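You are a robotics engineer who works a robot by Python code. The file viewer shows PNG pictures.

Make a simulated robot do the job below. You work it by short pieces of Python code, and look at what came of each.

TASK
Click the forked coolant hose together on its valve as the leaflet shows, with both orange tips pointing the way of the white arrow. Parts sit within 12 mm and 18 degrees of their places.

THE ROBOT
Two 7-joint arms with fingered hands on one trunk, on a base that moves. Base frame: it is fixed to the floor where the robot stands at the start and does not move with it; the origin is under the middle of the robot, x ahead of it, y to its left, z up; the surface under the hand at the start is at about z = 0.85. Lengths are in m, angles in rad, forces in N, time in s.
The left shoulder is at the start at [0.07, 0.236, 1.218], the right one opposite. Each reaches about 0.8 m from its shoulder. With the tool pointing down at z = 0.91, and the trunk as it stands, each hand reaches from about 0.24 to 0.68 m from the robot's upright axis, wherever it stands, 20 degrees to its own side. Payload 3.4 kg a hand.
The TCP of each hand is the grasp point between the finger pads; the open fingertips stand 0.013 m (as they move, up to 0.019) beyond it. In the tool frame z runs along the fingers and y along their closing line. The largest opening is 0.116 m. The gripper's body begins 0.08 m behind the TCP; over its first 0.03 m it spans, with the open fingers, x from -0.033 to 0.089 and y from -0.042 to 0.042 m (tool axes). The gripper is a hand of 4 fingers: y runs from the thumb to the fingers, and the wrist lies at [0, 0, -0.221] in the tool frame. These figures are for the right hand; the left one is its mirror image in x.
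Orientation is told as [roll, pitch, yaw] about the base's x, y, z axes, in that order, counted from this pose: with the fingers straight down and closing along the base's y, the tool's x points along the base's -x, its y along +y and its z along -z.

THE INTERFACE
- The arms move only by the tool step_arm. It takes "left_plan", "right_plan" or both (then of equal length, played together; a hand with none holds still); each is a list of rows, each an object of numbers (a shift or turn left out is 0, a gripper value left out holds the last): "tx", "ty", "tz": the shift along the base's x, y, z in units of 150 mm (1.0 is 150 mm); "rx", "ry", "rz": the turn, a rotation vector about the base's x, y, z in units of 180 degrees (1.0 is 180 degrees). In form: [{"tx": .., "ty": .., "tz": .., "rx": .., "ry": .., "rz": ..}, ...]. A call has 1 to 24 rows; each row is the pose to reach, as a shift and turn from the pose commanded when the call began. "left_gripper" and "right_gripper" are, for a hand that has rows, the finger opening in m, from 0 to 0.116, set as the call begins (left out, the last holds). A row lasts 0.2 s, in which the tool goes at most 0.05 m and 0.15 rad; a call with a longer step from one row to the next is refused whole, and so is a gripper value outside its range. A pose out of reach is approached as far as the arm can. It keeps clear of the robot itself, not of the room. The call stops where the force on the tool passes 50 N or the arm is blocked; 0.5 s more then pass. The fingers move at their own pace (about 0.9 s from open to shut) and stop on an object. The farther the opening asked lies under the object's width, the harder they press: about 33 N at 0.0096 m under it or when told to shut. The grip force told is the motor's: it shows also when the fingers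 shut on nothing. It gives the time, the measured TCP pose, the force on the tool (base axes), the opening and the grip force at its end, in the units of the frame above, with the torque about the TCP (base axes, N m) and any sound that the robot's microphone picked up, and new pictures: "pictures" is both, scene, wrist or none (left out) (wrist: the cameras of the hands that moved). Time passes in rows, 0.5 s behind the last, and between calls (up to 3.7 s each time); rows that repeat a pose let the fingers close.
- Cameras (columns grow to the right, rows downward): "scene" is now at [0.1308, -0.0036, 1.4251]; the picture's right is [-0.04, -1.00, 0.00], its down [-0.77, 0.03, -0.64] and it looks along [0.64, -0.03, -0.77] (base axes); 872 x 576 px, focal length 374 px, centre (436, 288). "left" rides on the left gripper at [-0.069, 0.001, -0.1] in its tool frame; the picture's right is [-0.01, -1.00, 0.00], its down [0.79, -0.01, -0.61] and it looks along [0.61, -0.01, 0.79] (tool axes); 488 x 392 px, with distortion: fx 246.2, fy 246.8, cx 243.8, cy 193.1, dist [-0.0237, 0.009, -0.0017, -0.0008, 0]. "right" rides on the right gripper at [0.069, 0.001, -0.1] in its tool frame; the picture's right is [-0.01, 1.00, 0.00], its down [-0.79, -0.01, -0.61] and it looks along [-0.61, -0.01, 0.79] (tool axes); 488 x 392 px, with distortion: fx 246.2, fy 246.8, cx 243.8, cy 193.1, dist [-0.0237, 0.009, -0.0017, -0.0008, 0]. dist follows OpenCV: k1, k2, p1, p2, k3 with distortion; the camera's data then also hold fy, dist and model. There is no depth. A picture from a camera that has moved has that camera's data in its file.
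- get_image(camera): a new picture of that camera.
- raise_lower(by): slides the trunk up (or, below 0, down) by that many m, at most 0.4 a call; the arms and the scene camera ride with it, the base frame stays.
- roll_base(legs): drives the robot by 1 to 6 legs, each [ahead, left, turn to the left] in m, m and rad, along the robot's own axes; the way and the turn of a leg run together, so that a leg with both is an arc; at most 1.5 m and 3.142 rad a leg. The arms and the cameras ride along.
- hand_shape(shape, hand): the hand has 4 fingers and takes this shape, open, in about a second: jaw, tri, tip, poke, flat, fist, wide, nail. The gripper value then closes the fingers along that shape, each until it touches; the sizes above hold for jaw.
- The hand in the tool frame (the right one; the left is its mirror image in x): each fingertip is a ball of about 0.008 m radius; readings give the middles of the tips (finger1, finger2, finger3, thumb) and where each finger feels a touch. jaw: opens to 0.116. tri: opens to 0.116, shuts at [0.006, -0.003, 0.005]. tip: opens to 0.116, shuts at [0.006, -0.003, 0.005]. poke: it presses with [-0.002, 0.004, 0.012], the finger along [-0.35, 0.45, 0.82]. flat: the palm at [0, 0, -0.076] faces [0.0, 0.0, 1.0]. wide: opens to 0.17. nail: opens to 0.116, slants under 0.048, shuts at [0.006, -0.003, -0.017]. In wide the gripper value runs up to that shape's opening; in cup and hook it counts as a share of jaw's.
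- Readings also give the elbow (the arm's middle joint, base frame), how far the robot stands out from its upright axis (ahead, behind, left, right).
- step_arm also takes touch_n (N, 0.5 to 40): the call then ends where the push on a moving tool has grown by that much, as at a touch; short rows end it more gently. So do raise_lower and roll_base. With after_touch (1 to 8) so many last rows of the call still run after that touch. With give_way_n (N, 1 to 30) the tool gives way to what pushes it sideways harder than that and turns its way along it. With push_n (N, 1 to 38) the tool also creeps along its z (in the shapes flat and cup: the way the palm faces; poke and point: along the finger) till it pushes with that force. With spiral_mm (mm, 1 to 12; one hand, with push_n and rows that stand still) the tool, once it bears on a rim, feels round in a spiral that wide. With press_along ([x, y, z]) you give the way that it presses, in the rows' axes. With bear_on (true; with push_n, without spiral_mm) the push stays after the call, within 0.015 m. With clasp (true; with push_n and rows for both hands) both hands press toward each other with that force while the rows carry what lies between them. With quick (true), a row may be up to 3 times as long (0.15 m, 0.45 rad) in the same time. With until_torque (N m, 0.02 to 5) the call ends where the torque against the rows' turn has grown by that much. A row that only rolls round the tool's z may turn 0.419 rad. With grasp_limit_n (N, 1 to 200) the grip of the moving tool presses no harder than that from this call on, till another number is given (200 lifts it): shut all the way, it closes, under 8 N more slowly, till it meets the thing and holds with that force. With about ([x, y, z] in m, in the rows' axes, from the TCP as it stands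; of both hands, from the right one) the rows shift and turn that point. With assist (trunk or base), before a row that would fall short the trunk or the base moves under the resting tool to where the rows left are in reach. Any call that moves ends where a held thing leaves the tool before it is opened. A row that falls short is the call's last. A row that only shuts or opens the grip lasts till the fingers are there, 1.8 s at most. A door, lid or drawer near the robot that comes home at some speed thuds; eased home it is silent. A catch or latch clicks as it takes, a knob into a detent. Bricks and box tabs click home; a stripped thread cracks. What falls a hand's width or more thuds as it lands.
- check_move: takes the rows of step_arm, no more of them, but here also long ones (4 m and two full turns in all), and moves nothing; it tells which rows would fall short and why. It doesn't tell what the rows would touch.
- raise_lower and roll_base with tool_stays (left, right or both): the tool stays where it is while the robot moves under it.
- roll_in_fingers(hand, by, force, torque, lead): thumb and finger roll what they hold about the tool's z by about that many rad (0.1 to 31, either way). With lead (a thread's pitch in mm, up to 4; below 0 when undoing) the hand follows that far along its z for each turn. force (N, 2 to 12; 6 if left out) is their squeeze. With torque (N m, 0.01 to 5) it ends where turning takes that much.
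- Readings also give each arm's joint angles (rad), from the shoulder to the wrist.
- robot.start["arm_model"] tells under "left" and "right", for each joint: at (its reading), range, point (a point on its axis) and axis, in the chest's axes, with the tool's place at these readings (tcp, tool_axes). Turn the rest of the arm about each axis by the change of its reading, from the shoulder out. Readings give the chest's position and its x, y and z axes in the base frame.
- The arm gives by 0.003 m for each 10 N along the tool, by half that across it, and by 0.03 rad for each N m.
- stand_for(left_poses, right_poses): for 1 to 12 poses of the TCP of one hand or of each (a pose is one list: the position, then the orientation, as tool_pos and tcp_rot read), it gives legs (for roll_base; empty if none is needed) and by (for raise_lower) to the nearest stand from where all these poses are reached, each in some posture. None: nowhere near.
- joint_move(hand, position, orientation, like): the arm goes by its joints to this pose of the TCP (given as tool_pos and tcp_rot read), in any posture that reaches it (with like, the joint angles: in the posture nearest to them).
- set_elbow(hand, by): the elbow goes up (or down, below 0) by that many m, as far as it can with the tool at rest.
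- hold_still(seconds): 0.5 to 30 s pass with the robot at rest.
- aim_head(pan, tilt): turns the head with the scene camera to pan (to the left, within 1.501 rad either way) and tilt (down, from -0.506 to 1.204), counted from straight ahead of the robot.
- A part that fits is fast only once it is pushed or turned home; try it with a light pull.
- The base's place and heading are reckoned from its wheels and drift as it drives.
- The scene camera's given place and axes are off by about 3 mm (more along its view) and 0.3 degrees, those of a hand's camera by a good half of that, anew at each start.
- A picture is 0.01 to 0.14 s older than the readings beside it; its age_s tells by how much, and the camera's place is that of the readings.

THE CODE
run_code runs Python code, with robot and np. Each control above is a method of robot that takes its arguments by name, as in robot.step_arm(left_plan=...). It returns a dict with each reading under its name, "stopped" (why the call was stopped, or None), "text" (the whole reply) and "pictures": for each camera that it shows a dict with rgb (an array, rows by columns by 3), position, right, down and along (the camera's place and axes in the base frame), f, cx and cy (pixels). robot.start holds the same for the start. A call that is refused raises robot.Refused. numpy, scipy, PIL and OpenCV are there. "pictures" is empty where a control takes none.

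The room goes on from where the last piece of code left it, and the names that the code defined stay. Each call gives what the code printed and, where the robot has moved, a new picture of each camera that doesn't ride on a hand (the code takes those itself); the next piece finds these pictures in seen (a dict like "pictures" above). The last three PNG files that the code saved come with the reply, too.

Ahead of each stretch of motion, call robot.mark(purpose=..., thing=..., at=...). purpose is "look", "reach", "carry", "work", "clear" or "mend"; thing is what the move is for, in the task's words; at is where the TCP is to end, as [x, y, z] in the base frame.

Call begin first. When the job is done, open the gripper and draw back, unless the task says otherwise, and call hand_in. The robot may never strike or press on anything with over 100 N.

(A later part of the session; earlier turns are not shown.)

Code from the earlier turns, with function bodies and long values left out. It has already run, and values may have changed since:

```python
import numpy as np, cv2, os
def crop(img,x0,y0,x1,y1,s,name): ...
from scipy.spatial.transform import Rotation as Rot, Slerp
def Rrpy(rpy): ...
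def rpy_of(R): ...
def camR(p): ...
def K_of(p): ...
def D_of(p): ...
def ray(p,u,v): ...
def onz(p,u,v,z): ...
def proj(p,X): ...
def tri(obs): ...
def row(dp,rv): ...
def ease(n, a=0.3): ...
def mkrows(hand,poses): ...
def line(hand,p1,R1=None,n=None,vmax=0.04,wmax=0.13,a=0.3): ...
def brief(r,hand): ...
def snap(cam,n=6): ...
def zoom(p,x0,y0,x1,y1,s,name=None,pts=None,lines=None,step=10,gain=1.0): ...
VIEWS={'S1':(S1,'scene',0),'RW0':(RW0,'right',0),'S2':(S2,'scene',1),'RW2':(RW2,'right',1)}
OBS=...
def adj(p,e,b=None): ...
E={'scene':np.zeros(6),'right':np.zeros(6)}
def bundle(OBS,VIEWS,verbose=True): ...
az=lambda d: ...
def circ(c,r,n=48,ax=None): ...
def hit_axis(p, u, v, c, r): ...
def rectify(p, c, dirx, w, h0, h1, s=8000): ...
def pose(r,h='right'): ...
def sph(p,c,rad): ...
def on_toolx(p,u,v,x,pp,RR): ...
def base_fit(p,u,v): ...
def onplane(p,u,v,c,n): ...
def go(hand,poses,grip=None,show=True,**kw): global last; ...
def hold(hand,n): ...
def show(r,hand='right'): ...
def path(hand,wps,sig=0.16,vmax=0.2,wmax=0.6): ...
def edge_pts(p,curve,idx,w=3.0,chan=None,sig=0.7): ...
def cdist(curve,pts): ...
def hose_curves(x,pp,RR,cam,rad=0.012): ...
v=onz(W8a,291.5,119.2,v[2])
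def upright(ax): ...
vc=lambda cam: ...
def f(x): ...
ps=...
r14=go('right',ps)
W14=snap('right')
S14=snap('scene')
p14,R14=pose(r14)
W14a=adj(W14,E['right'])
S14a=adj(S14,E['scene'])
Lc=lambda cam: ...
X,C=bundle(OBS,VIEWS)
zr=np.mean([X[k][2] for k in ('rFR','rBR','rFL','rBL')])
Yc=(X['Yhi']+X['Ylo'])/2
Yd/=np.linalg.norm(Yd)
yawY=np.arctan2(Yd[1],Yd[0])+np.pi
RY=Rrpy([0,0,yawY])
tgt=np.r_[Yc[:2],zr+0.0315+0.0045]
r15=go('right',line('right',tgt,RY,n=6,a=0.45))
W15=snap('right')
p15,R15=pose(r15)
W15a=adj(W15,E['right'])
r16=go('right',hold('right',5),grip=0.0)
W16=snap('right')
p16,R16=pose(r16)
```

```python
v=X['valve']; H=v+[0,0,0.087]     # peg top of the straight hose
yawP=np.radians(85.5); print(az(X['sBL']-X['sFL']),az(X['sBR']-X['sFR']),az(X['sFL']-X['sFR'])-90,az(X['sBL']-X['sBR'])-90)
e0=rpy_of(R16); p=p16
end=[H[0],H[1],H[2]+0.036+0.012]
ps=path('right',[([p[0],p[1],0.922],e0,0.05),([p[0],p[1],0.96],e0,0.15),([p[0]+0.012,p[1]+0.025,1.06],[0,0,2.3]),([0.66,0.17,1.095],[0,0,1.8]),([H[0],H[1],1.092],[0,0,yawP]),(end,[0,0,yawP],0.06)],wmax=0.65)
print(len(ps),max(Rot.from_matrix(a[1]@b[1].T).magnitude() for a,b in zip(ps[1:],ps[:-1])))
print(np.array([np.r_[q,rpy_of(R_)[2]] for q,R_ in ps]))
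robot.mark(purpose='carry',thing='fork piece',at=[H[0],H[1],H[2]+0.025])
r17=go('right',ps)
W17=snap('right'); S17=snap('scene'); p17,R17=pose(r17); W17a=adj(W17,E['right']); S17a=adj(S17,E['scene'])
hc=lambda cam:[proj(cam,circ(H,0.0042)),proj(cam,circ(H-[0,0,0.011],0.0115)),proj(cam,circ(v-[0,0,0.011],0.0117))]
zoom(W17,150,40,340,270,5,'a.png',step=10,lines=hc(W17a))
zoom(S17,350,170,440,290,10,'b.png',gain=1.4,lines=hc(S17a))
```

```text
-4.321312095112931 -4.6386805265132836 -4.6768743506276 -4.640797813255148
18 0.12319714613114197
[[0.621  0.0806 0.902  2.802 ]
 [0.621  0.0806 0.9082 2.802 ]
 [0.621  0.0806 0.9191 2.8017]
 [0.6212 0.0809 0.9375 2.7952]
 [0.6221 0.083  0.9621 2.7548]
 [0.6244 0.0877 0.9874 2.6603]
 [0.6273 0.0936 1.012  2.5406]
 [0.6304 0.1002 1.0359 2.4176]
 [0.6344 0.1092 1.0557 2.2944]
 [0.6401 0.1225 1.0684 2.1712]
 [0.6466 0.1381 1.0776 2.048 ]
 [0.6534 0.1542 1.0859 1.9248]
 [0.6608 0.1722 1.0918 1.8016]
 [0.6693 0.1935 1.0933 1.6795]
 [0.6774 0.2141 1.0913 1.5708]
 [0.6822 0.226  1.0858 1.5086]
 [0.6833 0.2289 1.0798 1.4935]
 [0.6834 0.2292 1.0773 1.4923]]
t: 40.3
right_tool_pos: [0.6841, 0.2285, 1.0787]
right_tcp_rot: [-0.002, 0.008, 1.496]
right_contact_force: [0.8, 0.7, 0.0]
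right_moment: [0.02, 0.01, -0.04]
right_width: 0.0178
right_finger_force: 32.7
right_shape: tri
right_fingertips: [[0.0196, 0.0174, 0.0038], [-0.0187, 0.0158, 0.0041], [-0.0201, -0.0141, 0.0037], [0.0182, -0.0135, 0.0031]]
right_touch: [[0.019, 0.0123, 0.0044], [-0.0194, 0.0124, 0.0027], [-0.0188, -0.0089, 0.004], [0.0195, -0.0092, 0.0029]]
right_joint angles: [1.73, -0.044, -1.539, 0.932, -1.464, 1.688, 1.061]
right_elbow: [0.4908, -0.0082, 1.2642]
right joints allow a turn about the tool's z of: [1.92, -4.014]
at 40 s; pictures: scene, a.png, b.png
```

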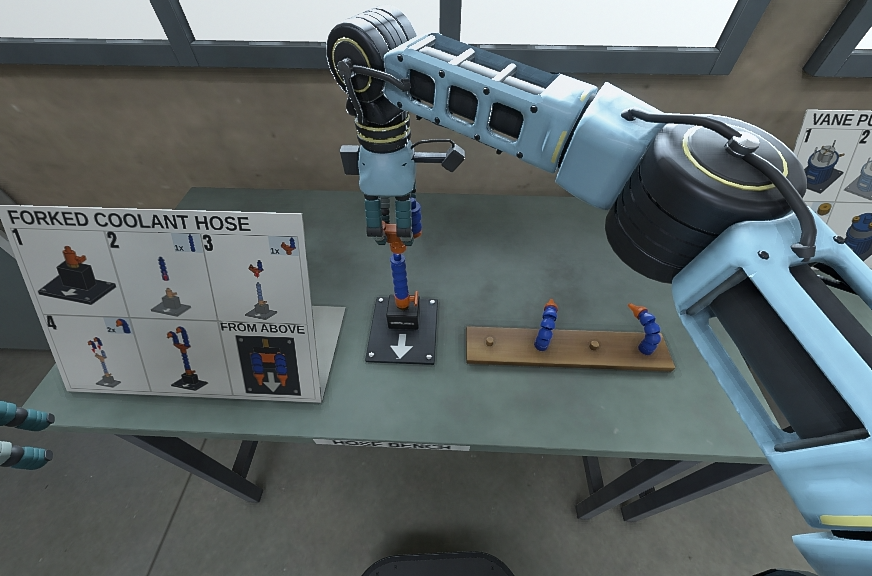

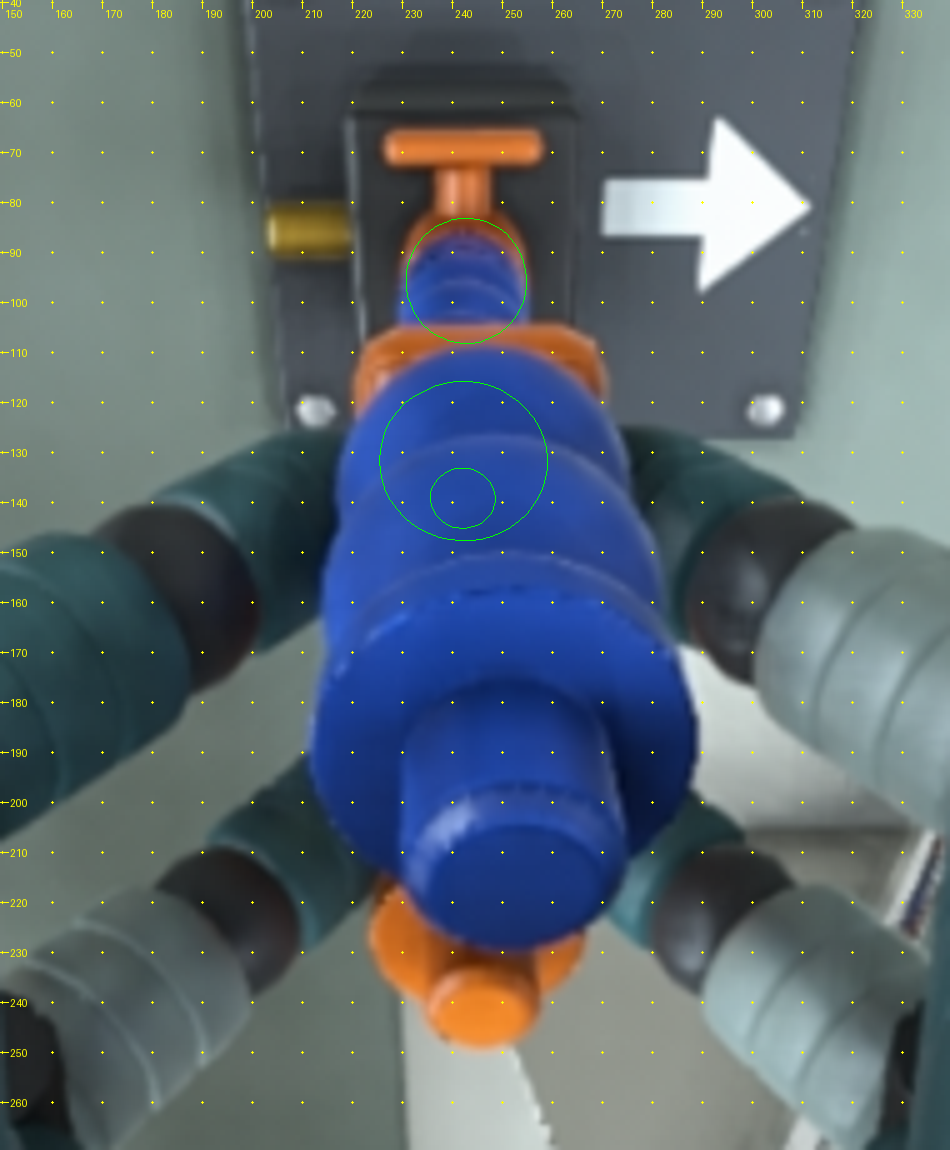

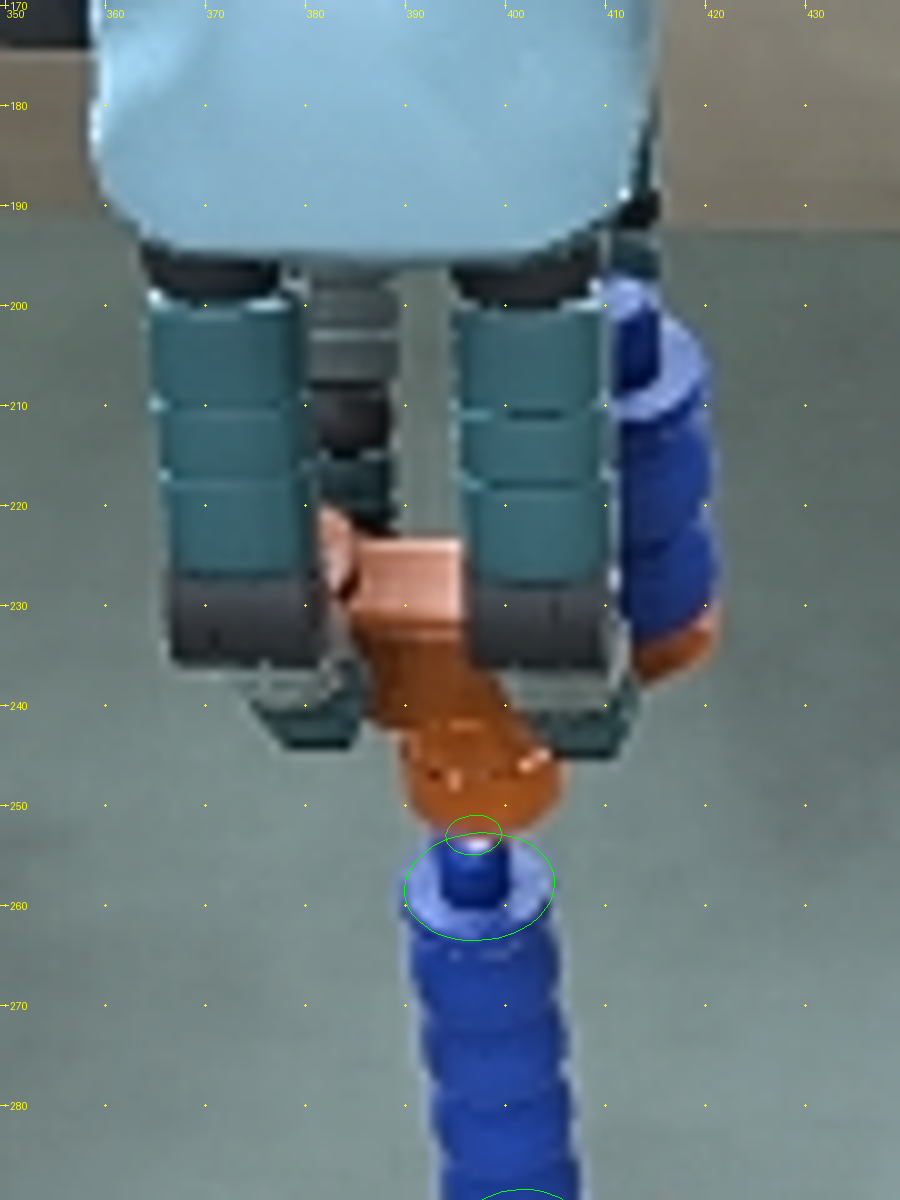

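```python
def tocam(cam,P): return camR(cam)@(np.array(P)-cam['position'])
def fromcam(cam,c): return camR(cam).T@np.array(c)+cam['position']
Yb=np.r_[Yc[:2],zr]
cb=tocam(W15a,Yb)+[0.0002,0,0]; ct=tocam(W15a,Yb+[0,0,0.089])+[0.0027,0,0]
b17=fromcam(W17a,cb); t17=fromcam(W17a,ct); ax17=(t17-b17)/np.linalg.norm(t17-b17)
print('socket',b17,'axis',ax17,'peg',H,'diff',b17-H)
print('by tool pose', p17+R17@(R15.T@(Yb-p15)))
for k,uv in dict(arrT=(312,80.8),arrL=(289.2,98.3),arrR=(292.8,62.6),sFL=(302.8,121.3),sBL=(212.6,121.6)).items(): print(k,proj(W17a,X[k])[0]-uv)
yc=lambda cam,b,ax:[proj(cam,circ(b,0.0117,ax=ax)),proj(cam,circ(b+ax*0.012,0.0117,ax=ax))]
zoom(S17,378,230,418,275,24,'b.png',gain=1.4,lines=hc(S17a)+yc(S17a,b17,ax17))
```

```text
socket [0.6823 0.2292 1.041 ] axis [-0.0244  0.0121  0.9996] peg [0.6834 0.2292 1.0293] diff [-0.0011  0.0001  0.0117]
by tool pose [0.6835 0.2273 1.0423]
arrT [ 0.7881 -2.0432]
arrL [ 0.223  -1.1224]
arrR [ 0.803  -2.6602]
sFL [ 0.9005 -1.8034]
sBL [ 0.1691 -1.3485]
at 40 s; pictures: b.png
```

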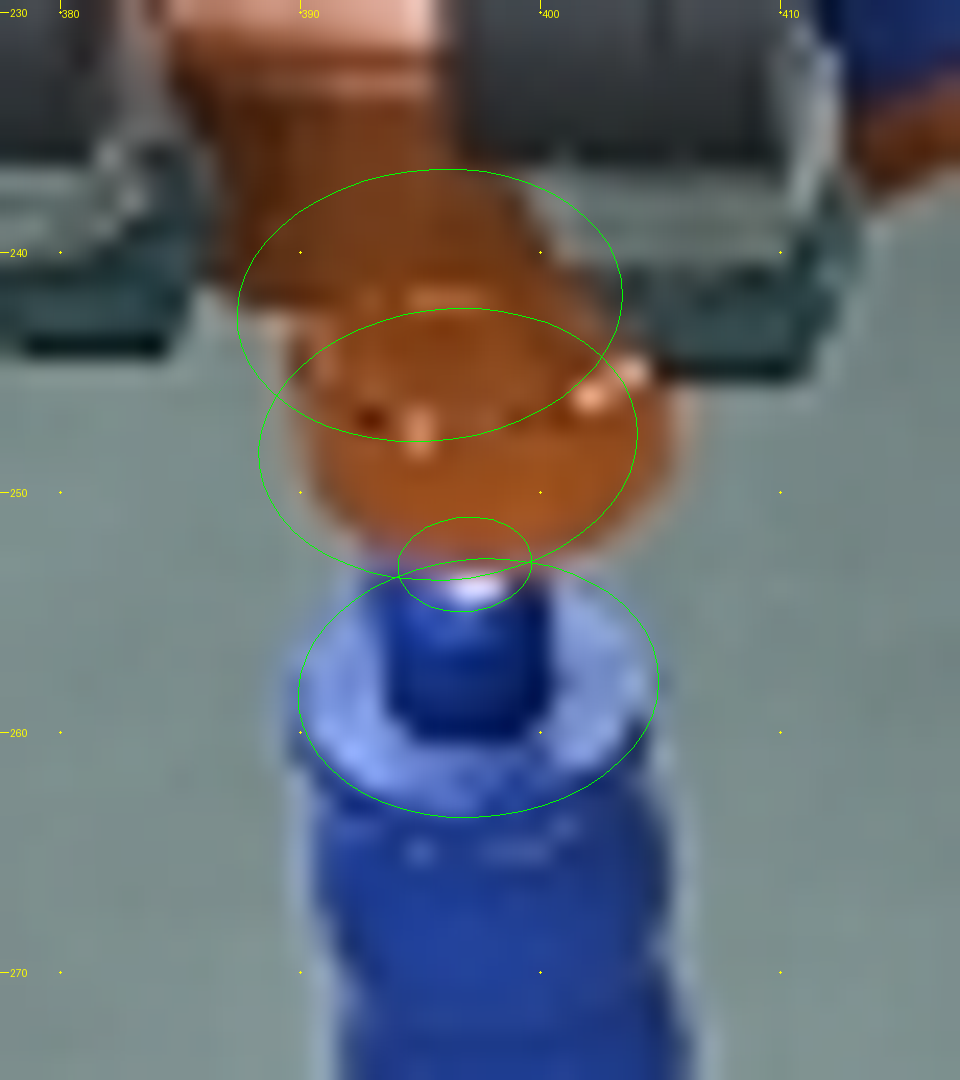

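```python
b17=np.array([0.6822,0.2269,1.0415]); U=upright(ax17); rv=Rot.from_matrix(U).as_rotvec()
ps=[]
for a,dz in [(0.5,0.001),(1,0.004),(1,0.008),(1,0.011),(1,0.014),(1,0.017),(1,0.020),(1,0.022),(1,0.024),(1,0.026)]:
    Ua=Rot.from_rotvec(a*rv).as_matrix(); ps.append((b17+a*(H-b17)*[1,1,0]-[0,0,dz]+Ua@(p17-b17),Ua@R17))
print(ps[-1][0],rpy_of(ps[-1][1]))
robot.mark(purpose='work',thing='fork piece onto the straight hose',at=ps[-1][0].tolist())
r18=go('right',ps,touch_n=4)
W18=snap('right',3); S18=snap('scene'); p18,R18=pose(r18); W18a=adj(W18,E['right']); S18a=adj(S18,E['scene'])
print('travel',p18-p17)
zoom(W18,150,40,340,270,5,'a.png',step=10,lines=hc(W18a))
zoom(S18,360,190,430,310,10,'b.png',gain=1.4,lines=hc(S18a))
```

```text
[0.6862 0.2303 1.0527] [ 0.0232 -0.0022  1.4961]
t: 42.9
right_tool_pos: [0.6858, 0.23, 1.0553]
right_tcp_rot: [0.025, -0.003, 1.487]
right_contact_force: [-0.3, -1.2, -2.3]
right_moment: [-0.06, -0.04, 0.01]
right_width: 0.0178
right_finger_force: 33.1
right_shape: tri
right_fingertips: [[0.0185, 0.0162, 0.0041], [-0.0187, 0.0158, 0.0041], [-0.0201, -0.0141, 0.0037], [0.0178, -0.0134, 0.0031]]
right_touch: [[0.0195, 0.0118, 0.0044], [-0.019, 0.0115, 0.003], [-0.0197, -0.009, 0.0038], [0.018, -0.009, 0.0023]]
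right_joint angles: [1.684, -0.058, -1.553, 0.894, -1.468, 1.658, 1.044]
right_elbow: [0.4897, -0.0068, 1.252]
right joints allow a turn about the tool's z of: [1.92, -4.014]
heard: snap
stopped in row 10 (right hand): the force on the tool changed by as much as was asked; the commanded pose now lies on the row's line, as far along as the tool got
travel [ 0.0017  0.0015 -0.0234]
at 43 s; pictures: scene, a.png, b.png
```

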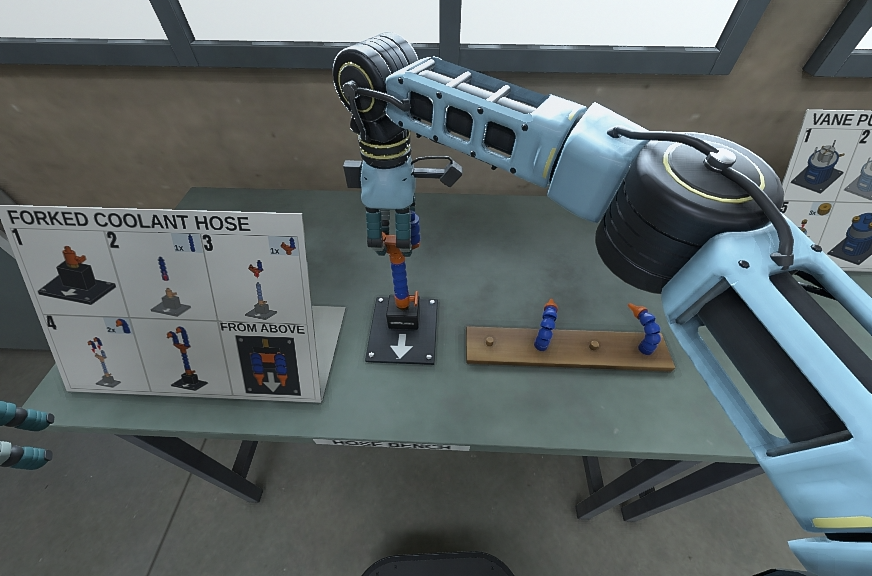

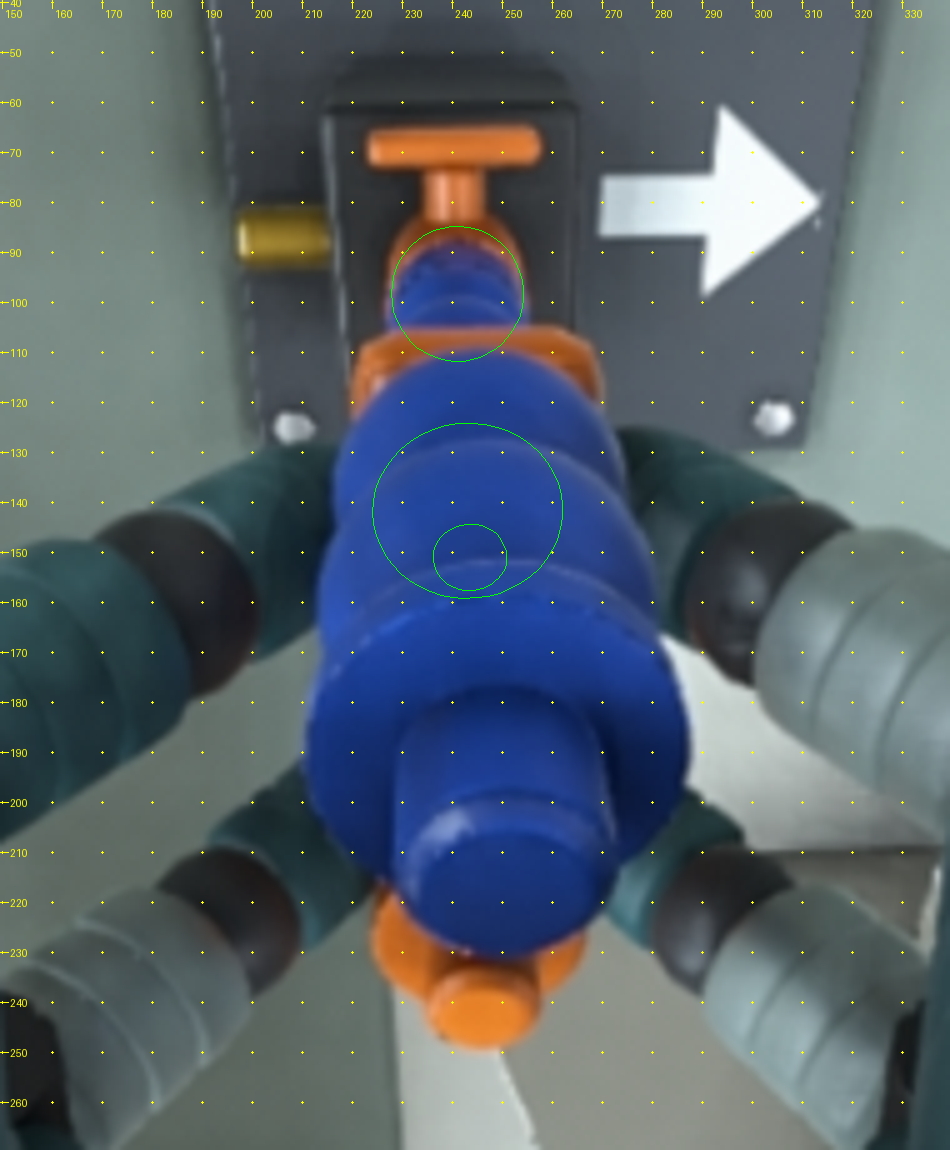

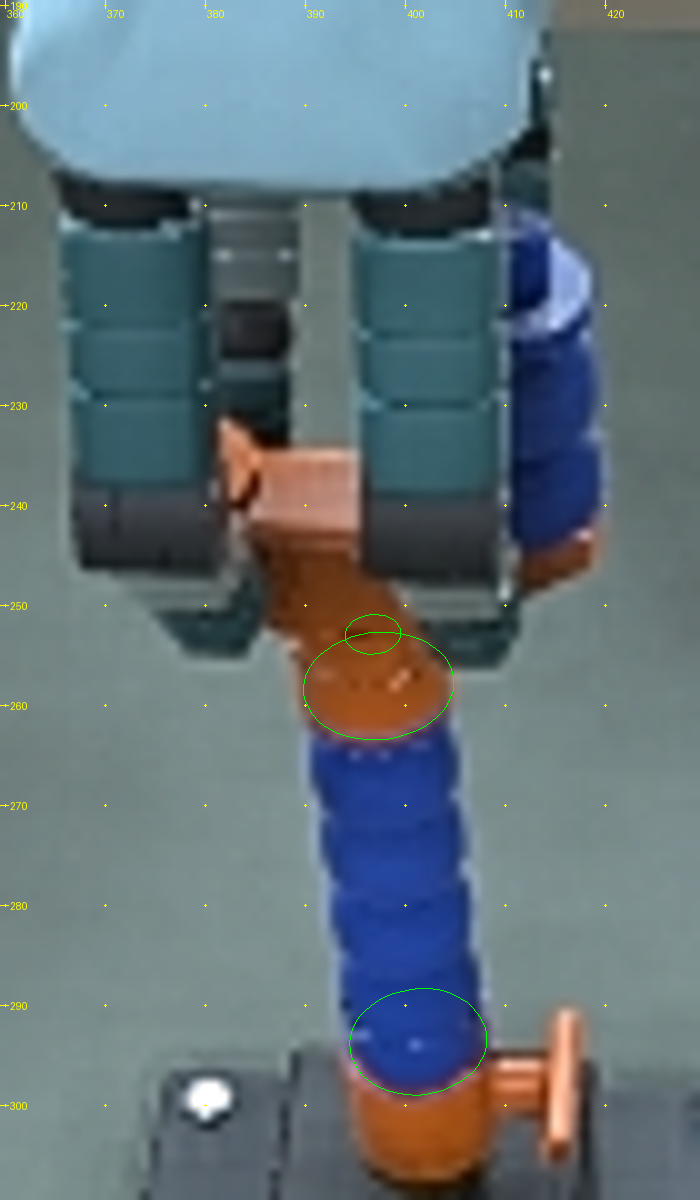

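```python
robot.mark(purpose='work',thing='fork piece, light pull',at=(p18+[0,0,0.0015]).tolist())
r19=go('right',[(p18+[0,0,0.0015],R18)]*3)
```

```text
t: 43.5
right_tool_pos: [0.6857, 0.23, 1.0554]
right_tcp_rot: [0.025, -0.003, 1.489]
right_contact_force: [0.3, -1.3, -6.3]
right_mean force: [-0.22, -1.69, -5.19]
right_moment: [-0.04, -0.03, -0.01]
right_width: 0.0178
right_finger_force: 33.1
right_shape: tri
right_fingertips: [[0.0185, 0.0162, 0.0041], [-0.0187, 0.0158, 0.0041], [-0.0201, -0.0141, 0.0037], [0.0178, -0.0134, 0.0031]]
right_touch: [[0.0186, 0.0122, 0.0035], [-0.0198, 0.0127, 0.0034], [-0.0186, -0.0088, 0.0044], [0.0181, -0.0098, 0.0028]]
right_joint angles: [1.686, -0.054, -1.552, 0.902, -1.466, 1.658, 1.049]
right_elbow: [0.4911, -0.0051, 1.2496]
right joints allow a turn about the tool's z of: [1.92, -4.014]
at 44 s; pictures: scene
```

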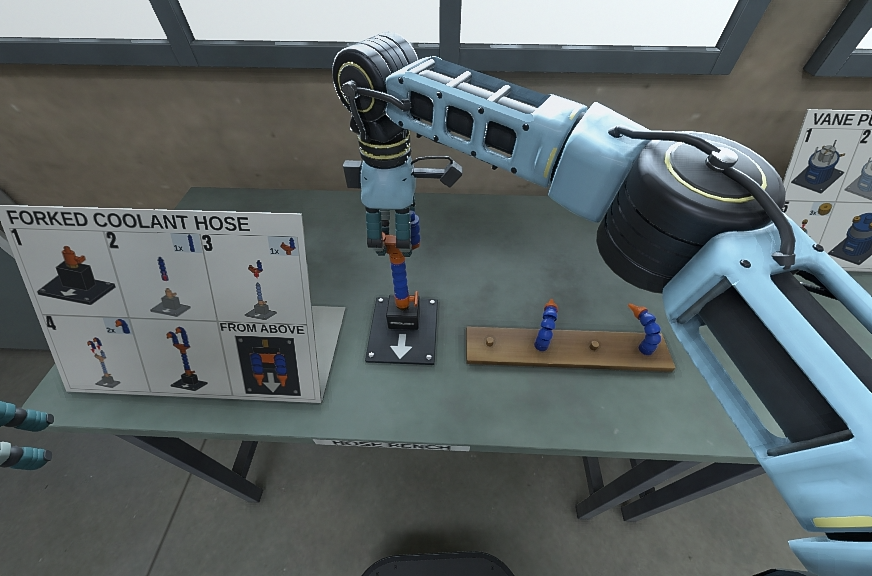

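```python
p19,R19=pose(r19)
robot.mark(purpose='clear',thing='fork piece',at=[p19[0],p19[1]-0.02,1.13])
r=go('right',[(p19+[0,0,-0.002],R19)]*2,grip=0.042,show=False); brief(r,'right'); print(r['right_fingertips'])
Sb=np.r_[X['str'][:2],zr]; Ab=(Yb+Sb)/2; Bb=Sb+(Sb-Ab)
dA=(X['tipA']-Ab)*[1,1,0]; dB=(X['tipB']-Bb)*[1,1,0]; print(Ab,Bb,az(dA),az(dB),np.linalg.norm(dA),np.linalg.norm(dB))
dA/=np.linalg.norm(dA); dB/=np.linalg.norm(dB); yawA=np.arctan2(dA[1],dA[0]); yawB=np.arctan2(dB[1],dB[0])
gA=Ab+0.0195*dA+[0,0,0.029+0.0045]
p,R=pose(r); yawN=np.radians(175.5)
ps=path('right',[([p[0],p[1]-0.004,1.10],[0.01,0,1.49],0.15),([p[0]-0.003,p[1]-0.03,1.14],[0,0,1.42]),([0.665,0.11,1.125],[0,0,0.85]),([gA[0],gA[1]+0.01,1.0],[0,0,yawA+0.12]),([gA[0],gA[1],0.965],[0,0,yawA],0.12)],wmax=0.68)
print(len(ps),max(Rot.from_matrix(a[1]@b[1].T).magnitude() for a,b in zip(ps[1:],ps[:-1])))
print(np.array([np.r_[q,rpy_of(R_)[2]] for q,R_ in ps]))
print(robot.check_move(right_plan=mkrows('right',ps+[(gA,Rrpy([0,0,yawA]))]))['text'])
```

```text
t 44.5 stopped None
   tool_pos [0.686, 0.2305, 1.0558];   tcp_rot [0.025, -0.005, 1.489];   contact_force [0.2, 0.5, -0.6];   moment [0.02, -0.03, -0.01];   width 0.0426;   finger_force 0.0;
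[[0.0194, 0.029, 0.0043], [-0.0191, 0.0292, 0.0043], [-0.0197, -0.0286, 0.0045], [0.0179, -0.029, 0.004]]
[ 0.6139 -0.0098  0.8635] [ 0.5988 -0.189   0.8635] -19.71813748846196 19.94495400492893 0.06737222770510448 0.06738256707467313
19 0.13338157018305505
[[ 0.686   0.2298  1.0625  1.4889]
 [ 0.6858  0.2267  1.0814  1.4846]
 [ 0.6847  0.2166  1.1086  1.4583]
 [ 0.6822  0.1987  1.1295  1.3877]
 [ 0.6784  0.1778  1.135   1.2743]
 [ 0.6743  0.1566  1.1327  1.1434]
 [ 0.6701  0.1356  1.1289  1.0101]
 [ 0.6659  0.1158  1.123   0.8767]
 [ 0.6618  0.0989  1.1118  0.7433]
 [ 0.6577  0.084   1.097   0.61  ]
 [ 0.6536  0.0695  1.0815  0.4766]
 [ 0.6496  0.0551  1.066   0.3432]
 [ 0.6455  0.0406  1.0505  0.2098]
 [ 0.6414  0.0262  1.035   0.0765]
 [ 0.6375  0.0119  1.0193 -0.0558]
 [ 0.6342 -0.001   1.0025 -0.1785]
 [ 0.6326 -0.0102  0.9841 -0.2727]
 [ 0.6323 -0.0149  0.9702 -0.3262]
 [ 0.6323 -0.0164  0.965  -0.3441]]
every row is in reach
right fingertips at the last pose, as now bent (base frame): [[0.624, 0.017, 0.892], [0.66, 0.004, 0.892], [0.64, -0.05, 0.892], [0.606, -0.038, 0.892]]
at 45 s; pictures: scene
```

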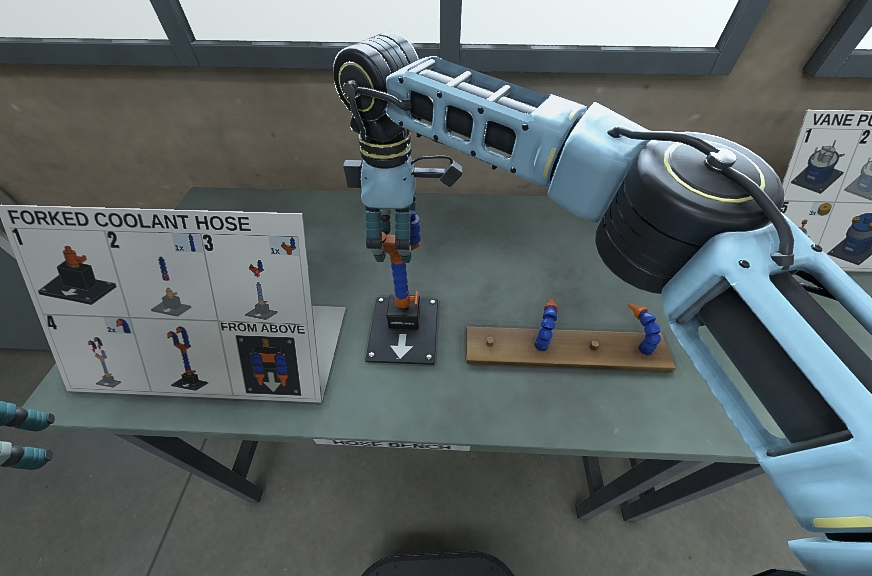

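```python
robot.mark(purpose='reach',thing='first bent nozzle',at=gA.tolist())
r20=go('right',ps)
W20=snap('right'); S20=snap('scene'); p20,R20=pose(r20); W20a=adj(W20,E['right']); S20a=adj(S20,E['scene'])
NZ=np.array([(0,0),(0,0.012),(0,0.030),(0.0085,0.0459),(0.0234,0.056),(0.0413,0.0579),(0.0673,0.0474)])
def nozzle(cam,b,d,up=np.array([0,0,1.])):
    Pn=b+NZ[:,:1]*d+NZ[:,1:]*up; L=[proj(cam,Pn),proj(cam,circ(b,0.0117,ax=up))]
    for i in (1,2,3,4,5): L.append(proj(cam,circ(Pn[i],0.0113,ax=Pn[i+1]-Pn[i])))
    return L
fd=np.array([np.cos(np.radians(-94.8)),np.sin(np.radians(-94.8)),0])
Plo=H+[0,0,-0.011+0.0537]-0.025*fd; Phi=H+[0,0,-0.011+0.0892]+0.025*fd; print(Plo,Phi)
fc=lambda cam:[proj(cam,circ(q,0.0042)) for q in (Plo,Phi)]+[proj(cam,circ(q-[0,0,0.011],0.0115)) for q in (Plo,Phi)]
zoom(W20,170,60,320,230,7,'a.png',step=10,lines=nozzle(W20a,Ab,dA))
zoom(S20,360,200,435,310,11,'b.png',gain=1.3,lines=fc(S20a))
```

```text
t: 49.5
right_tool_pos: [0.6324, -0.0161, 0.9655]
right_tcp_rot: [-0.002, 0.003, -0.346]
right_contact_force: [0.7, 0.4, 0.4]
right_moment: [0.01, 0.03, 0.02]
right_width: 0.043
right_finger_force: 0.1
right_shape: tri
right_fingertips: [[0.0194, 0.029, 0.0043], [-0.0191, 0.0292, 0.0043], [-0.0197, -0.0286, 0.0045], [0.0179, -0.029, 0.004]]
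right_joint angles: [1.567, 0.859, -1.665, 1.763, -1.59, 1.478, 2.822]
right_elbow: [0.4208, -0.2373, 1.216]
right joints allow a turn about the tool's z of: [0.175, -5.76]
[0.6855 0.2541 1.072 ] [0.6813 0.2042 1.1075]
at 49 s; pictures: scene, a.png, b.png
```

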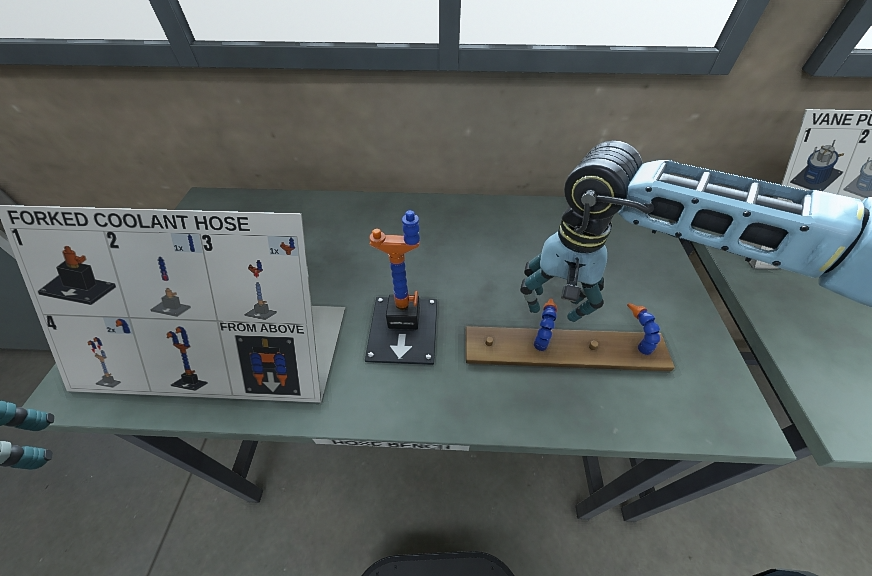

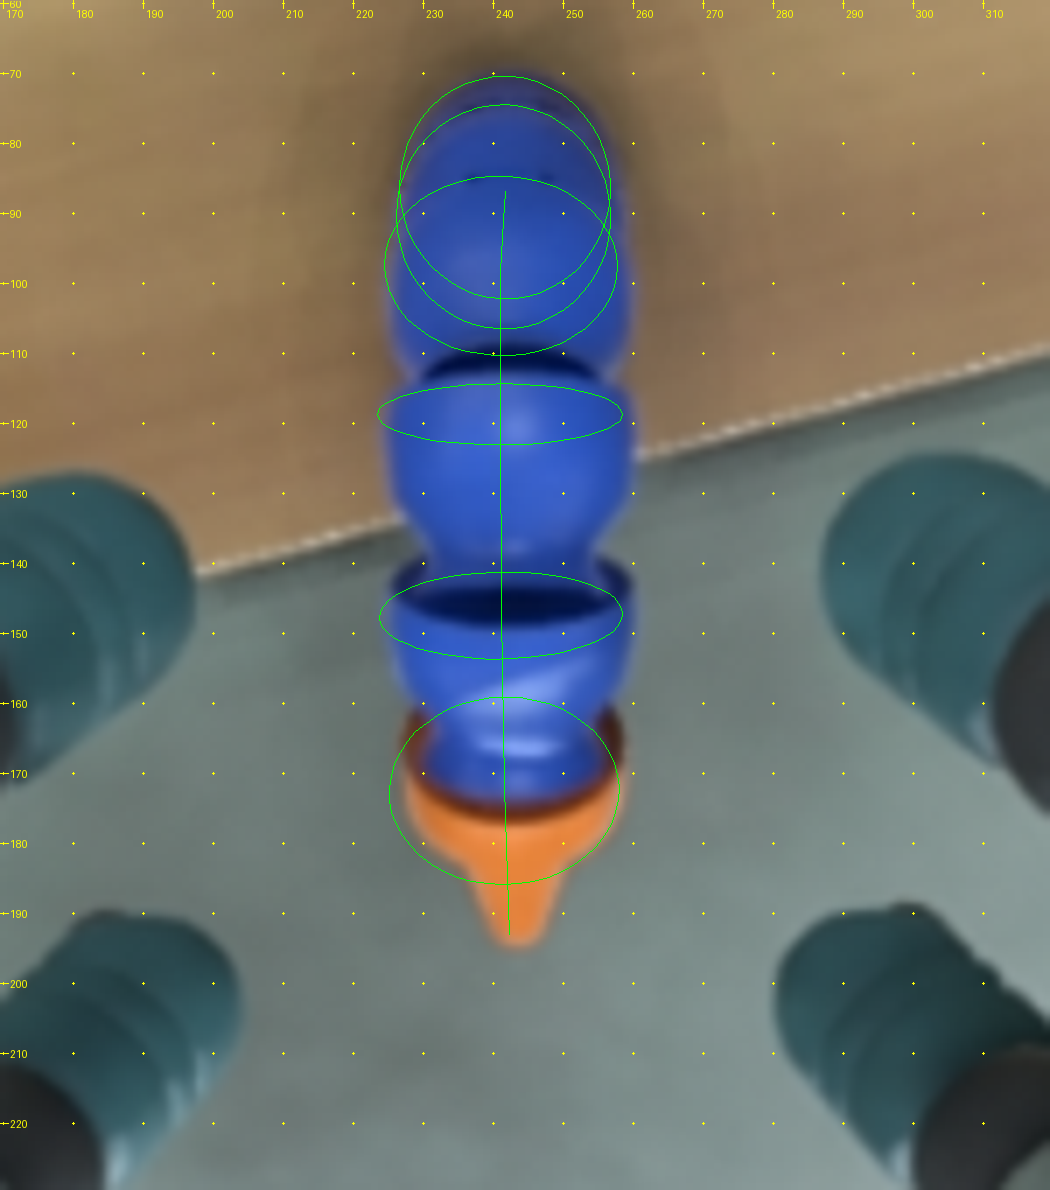

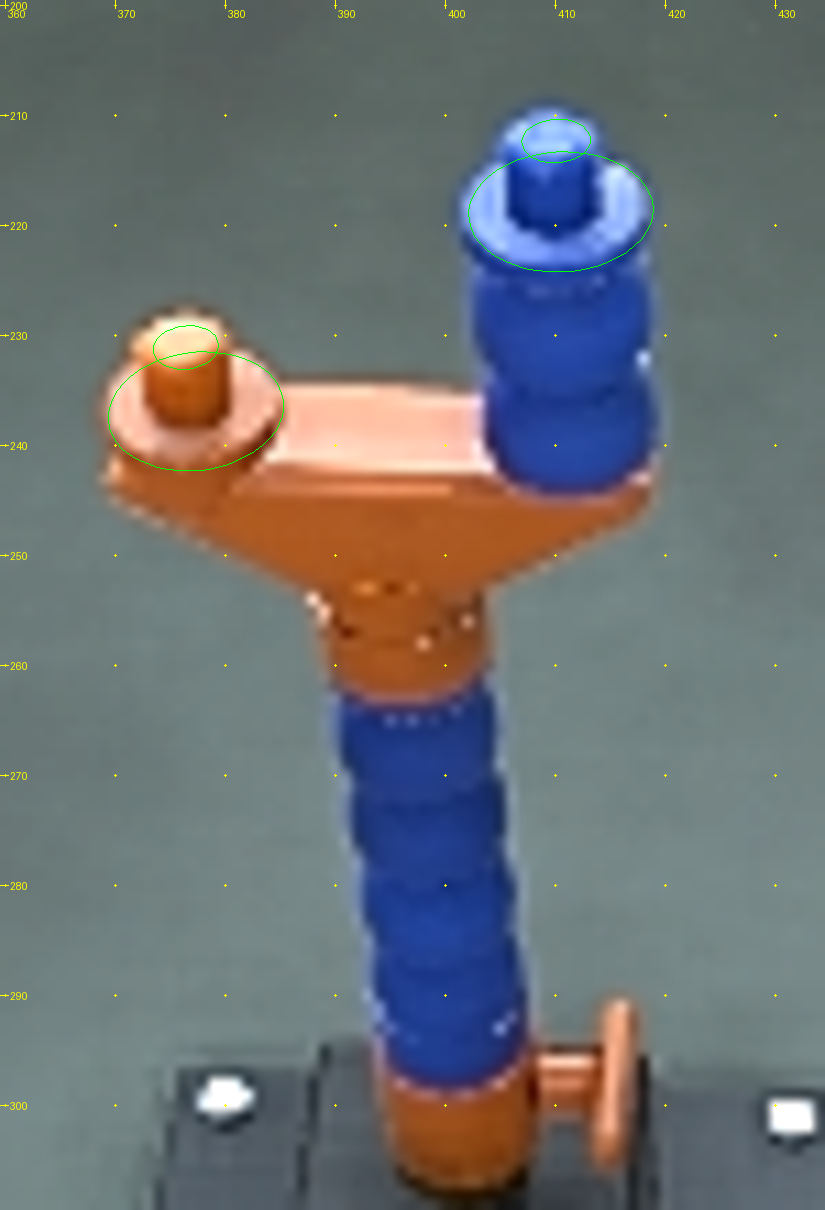

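```python
RA=Rrpy([0,0,yawA])
Aobs=Ab+0.0007*R20[:,1]
print('nozzle base in tool',R20.T@(Aobs-p20))
gA=Aobs+[0,0,0.029]-RA@np.array([0.0188,0.001,0.0045]); print(gA)
r21=go('right',line('right',gA,RA,n=5,a=0.45))
W21=snap('right'); p21,R21=pose(r21); W21a=adj(W21,E['right'])
print('nozzle base in tool',R21.T@(Ab-p21))
zoom(W21,150,80,340,300,5,'a.png',step=10,lines=nozzle(W21a,Ab,dA))
```

```text
nozzle base in tool [0.0192 0.0005 0.1021]
[ 0.6315 -0.0164  0.897 ]
t: 50.9
right_tool_pos: [0.6305, -0.0166, 0.8953]
right_tcp_rot: [-0.002, -0.001, -0.343]
right_contact_force: [0.0, 0.3, -0.2]
right_moment: [-0.02, 0.0, 0.02]
right_width: 0.043
right_finger_force: 0.1
right_shape: tri
right_fingertips: [[0.0194, 0.029, 0.0043], [-0.0191, 0.0292, 0.0043], [-0.0197, -0.0286, 0.0045], [0.0179, -0.029, 0.004]]
right_joint angles: [1.478, 0.833, -1.759, 1.723, -1.679, 1.328, 2.829]
right_elbow: [0.428, -0.2323, 1.1925]
right joints allow a turn about the tool's z of: [0.175, -5.76]
nozzle base in tool [0.0179 0.0009 0.0318]
at 51 s; pictures: scene, a.png
```

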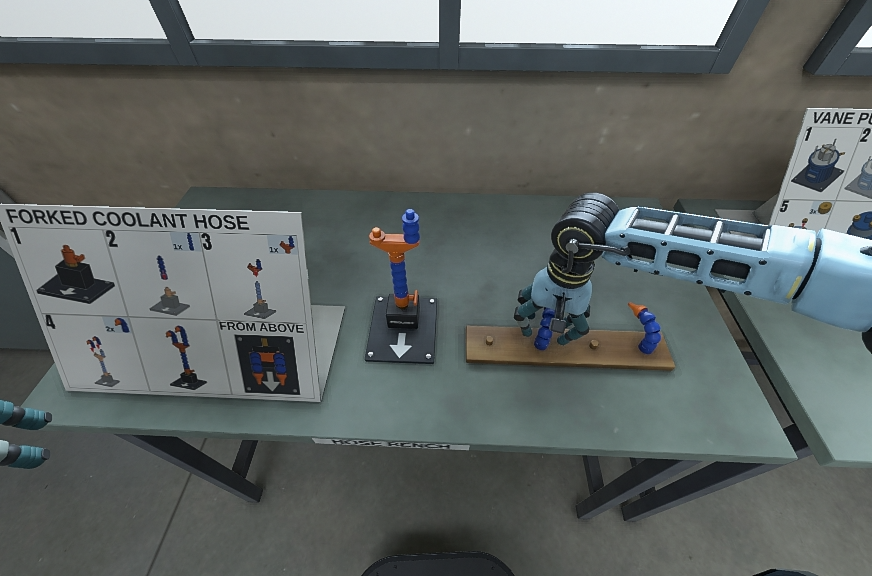

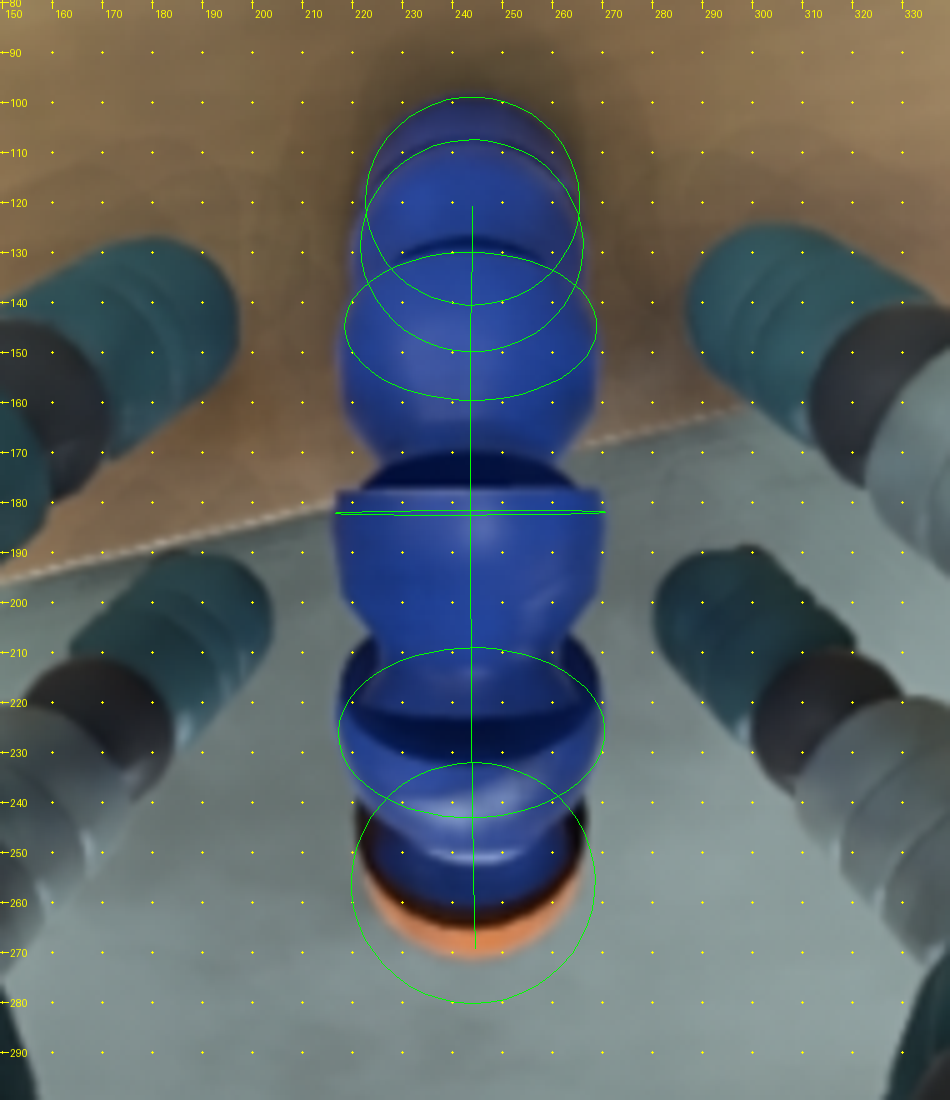

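```python
camT=np.array([0.0688,0.0012,-0.1015])
print('cam in tool now',R21.T@(W21['position']-p21))
r22=go('right',hold('right',3),grip=0.012)
W22=snap('right'); p22,R22=pose(r22); W22a=adj(W22,E['right'])
zoom(W22,150,80,340,300,5,'a.png',step=10,lines=nozzle(W21a,Ab,dA))
```

```text
cam in tool now [ 0.0683  0.0008 -0.0998]
t: 52.8
right_tool_pos: [0.6305, -0.0166, 0.8955]
right_tcp_rot: [-0.002, -0.001, -0.343]
right_contact_force: [-0.8, 0.5, 0.4]
right_mean force: [-0.25, 0.55, 0.09]
right_moment: [-0.02, 0.03, 0.01]
right_width: 0.0172
right_finger_force: 9.8
right_shape: tri
right_fingertips: [[0.0185, 0.017, 0.0036], [-0.0191, 0.0062, 0.0012], [-0.0185, -0.006, 0.0009], [0.0192, -0.0165, 0.0045]]
right_touch: [[0.0172, 0.0107, 0.0039], -, -, [0.0179, -0.0116, 0.0038]]
right_joint angles: [1.478, 0.833, -1.758, 1.724, -1.679, 1.328, 2.829]
right_elbow: [0.428, -0.2323, 1.1925]
right joints allow a turn about the tool's z of: [0.175, -5.76]
at 53 s; pictures: scene, a.png
```

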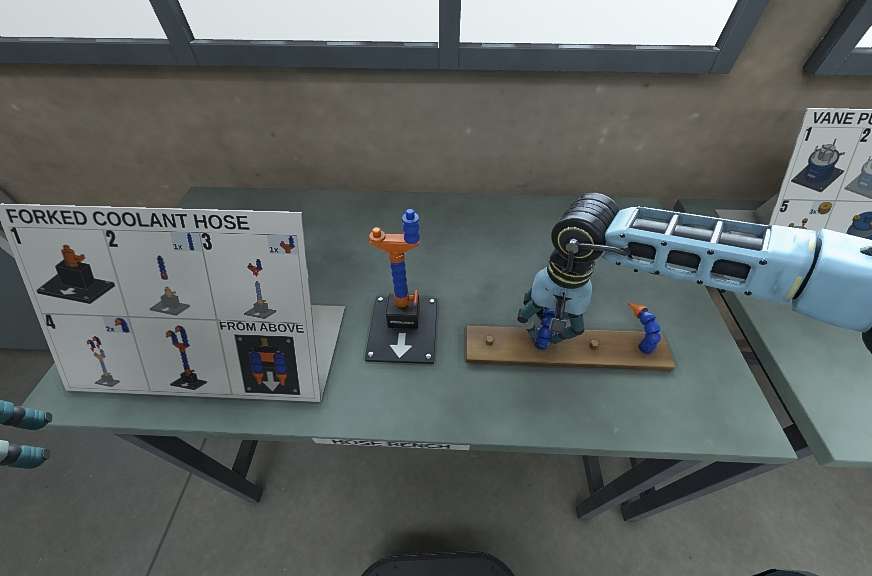

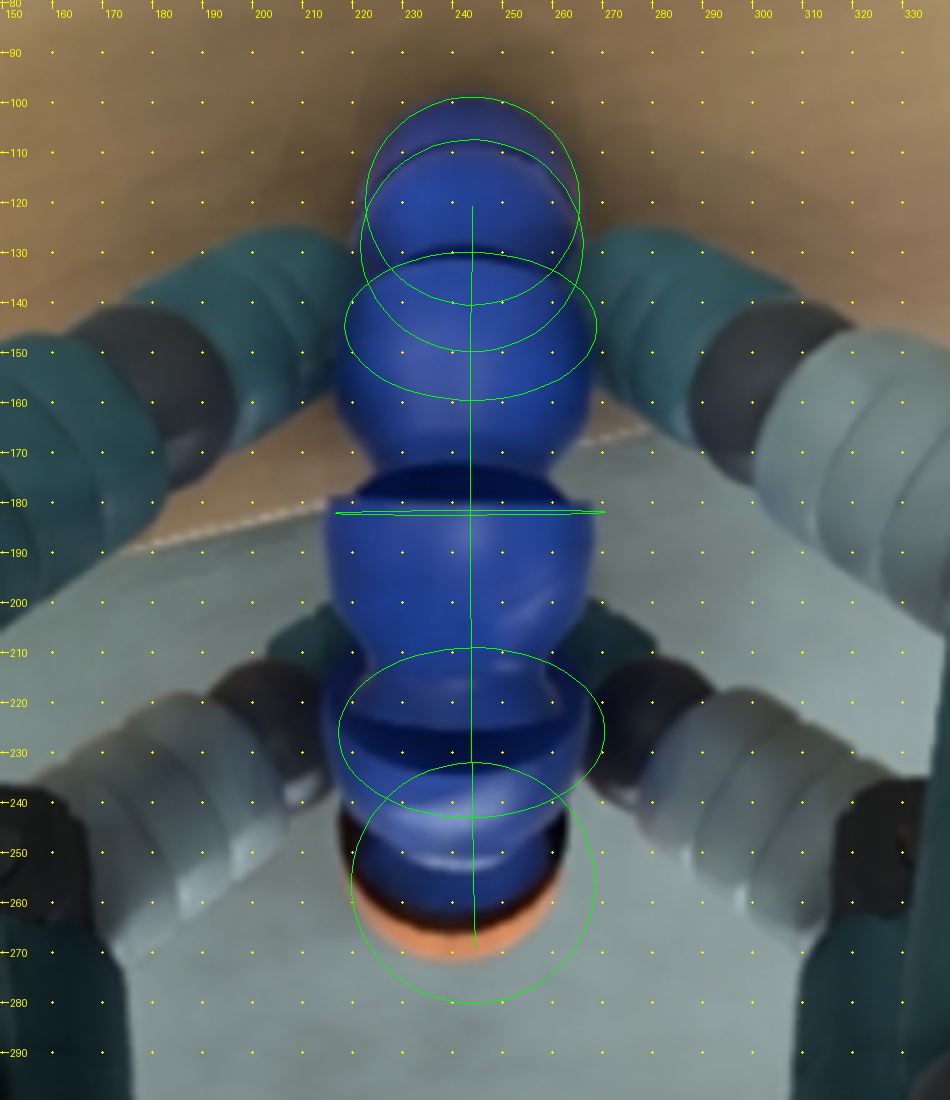

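```python
r23=go('right',hold('right',2),grip=0.0)
W23=snap('right'); p23,R23=pose(r23); W23a=adj(W23,E['right'])
zoom(W23,150,80,340,300,5,'a.png',step=10,lines=nozzle(W21a,Ab,dA))
```

```text
t: 53.3
right_tool_pos: [0.6303, -0.0165, 0.8955]
right_tcp_rot: [-0.002, -0.001, -0.343]
right_contact_force: [-0.9, 0.8, -0.1]
right_mean force: [-0.55, 0.58, 0.59]
right_moment: [0.02, -0.01, -0.01]
right_width: 0.0172
right_finger_force: 15.0
right_shape: tri
right_fingertips: [[0.0185, 0.017, 0.0036], [-0.0192, 0.0053, -0.0004], [-0.0183, -0.0059, 0.0004], [0.0195, -0.0146, 0.0045]]
right_touch: [[0.0168, 0.0114, 0.004], -, -, [0.0169, -0.0111, 0.004]]
right_joint angles: [1.478, 0.833, -1.758, 1.724, -1.679, 1.328, 2.829]
right_elbow: [0.428, -0.2323, 1.1925]
right joints allow a turn about the tool's z of: [0.175, -5.76]
at 53 s; pictures: scene, a.png
```

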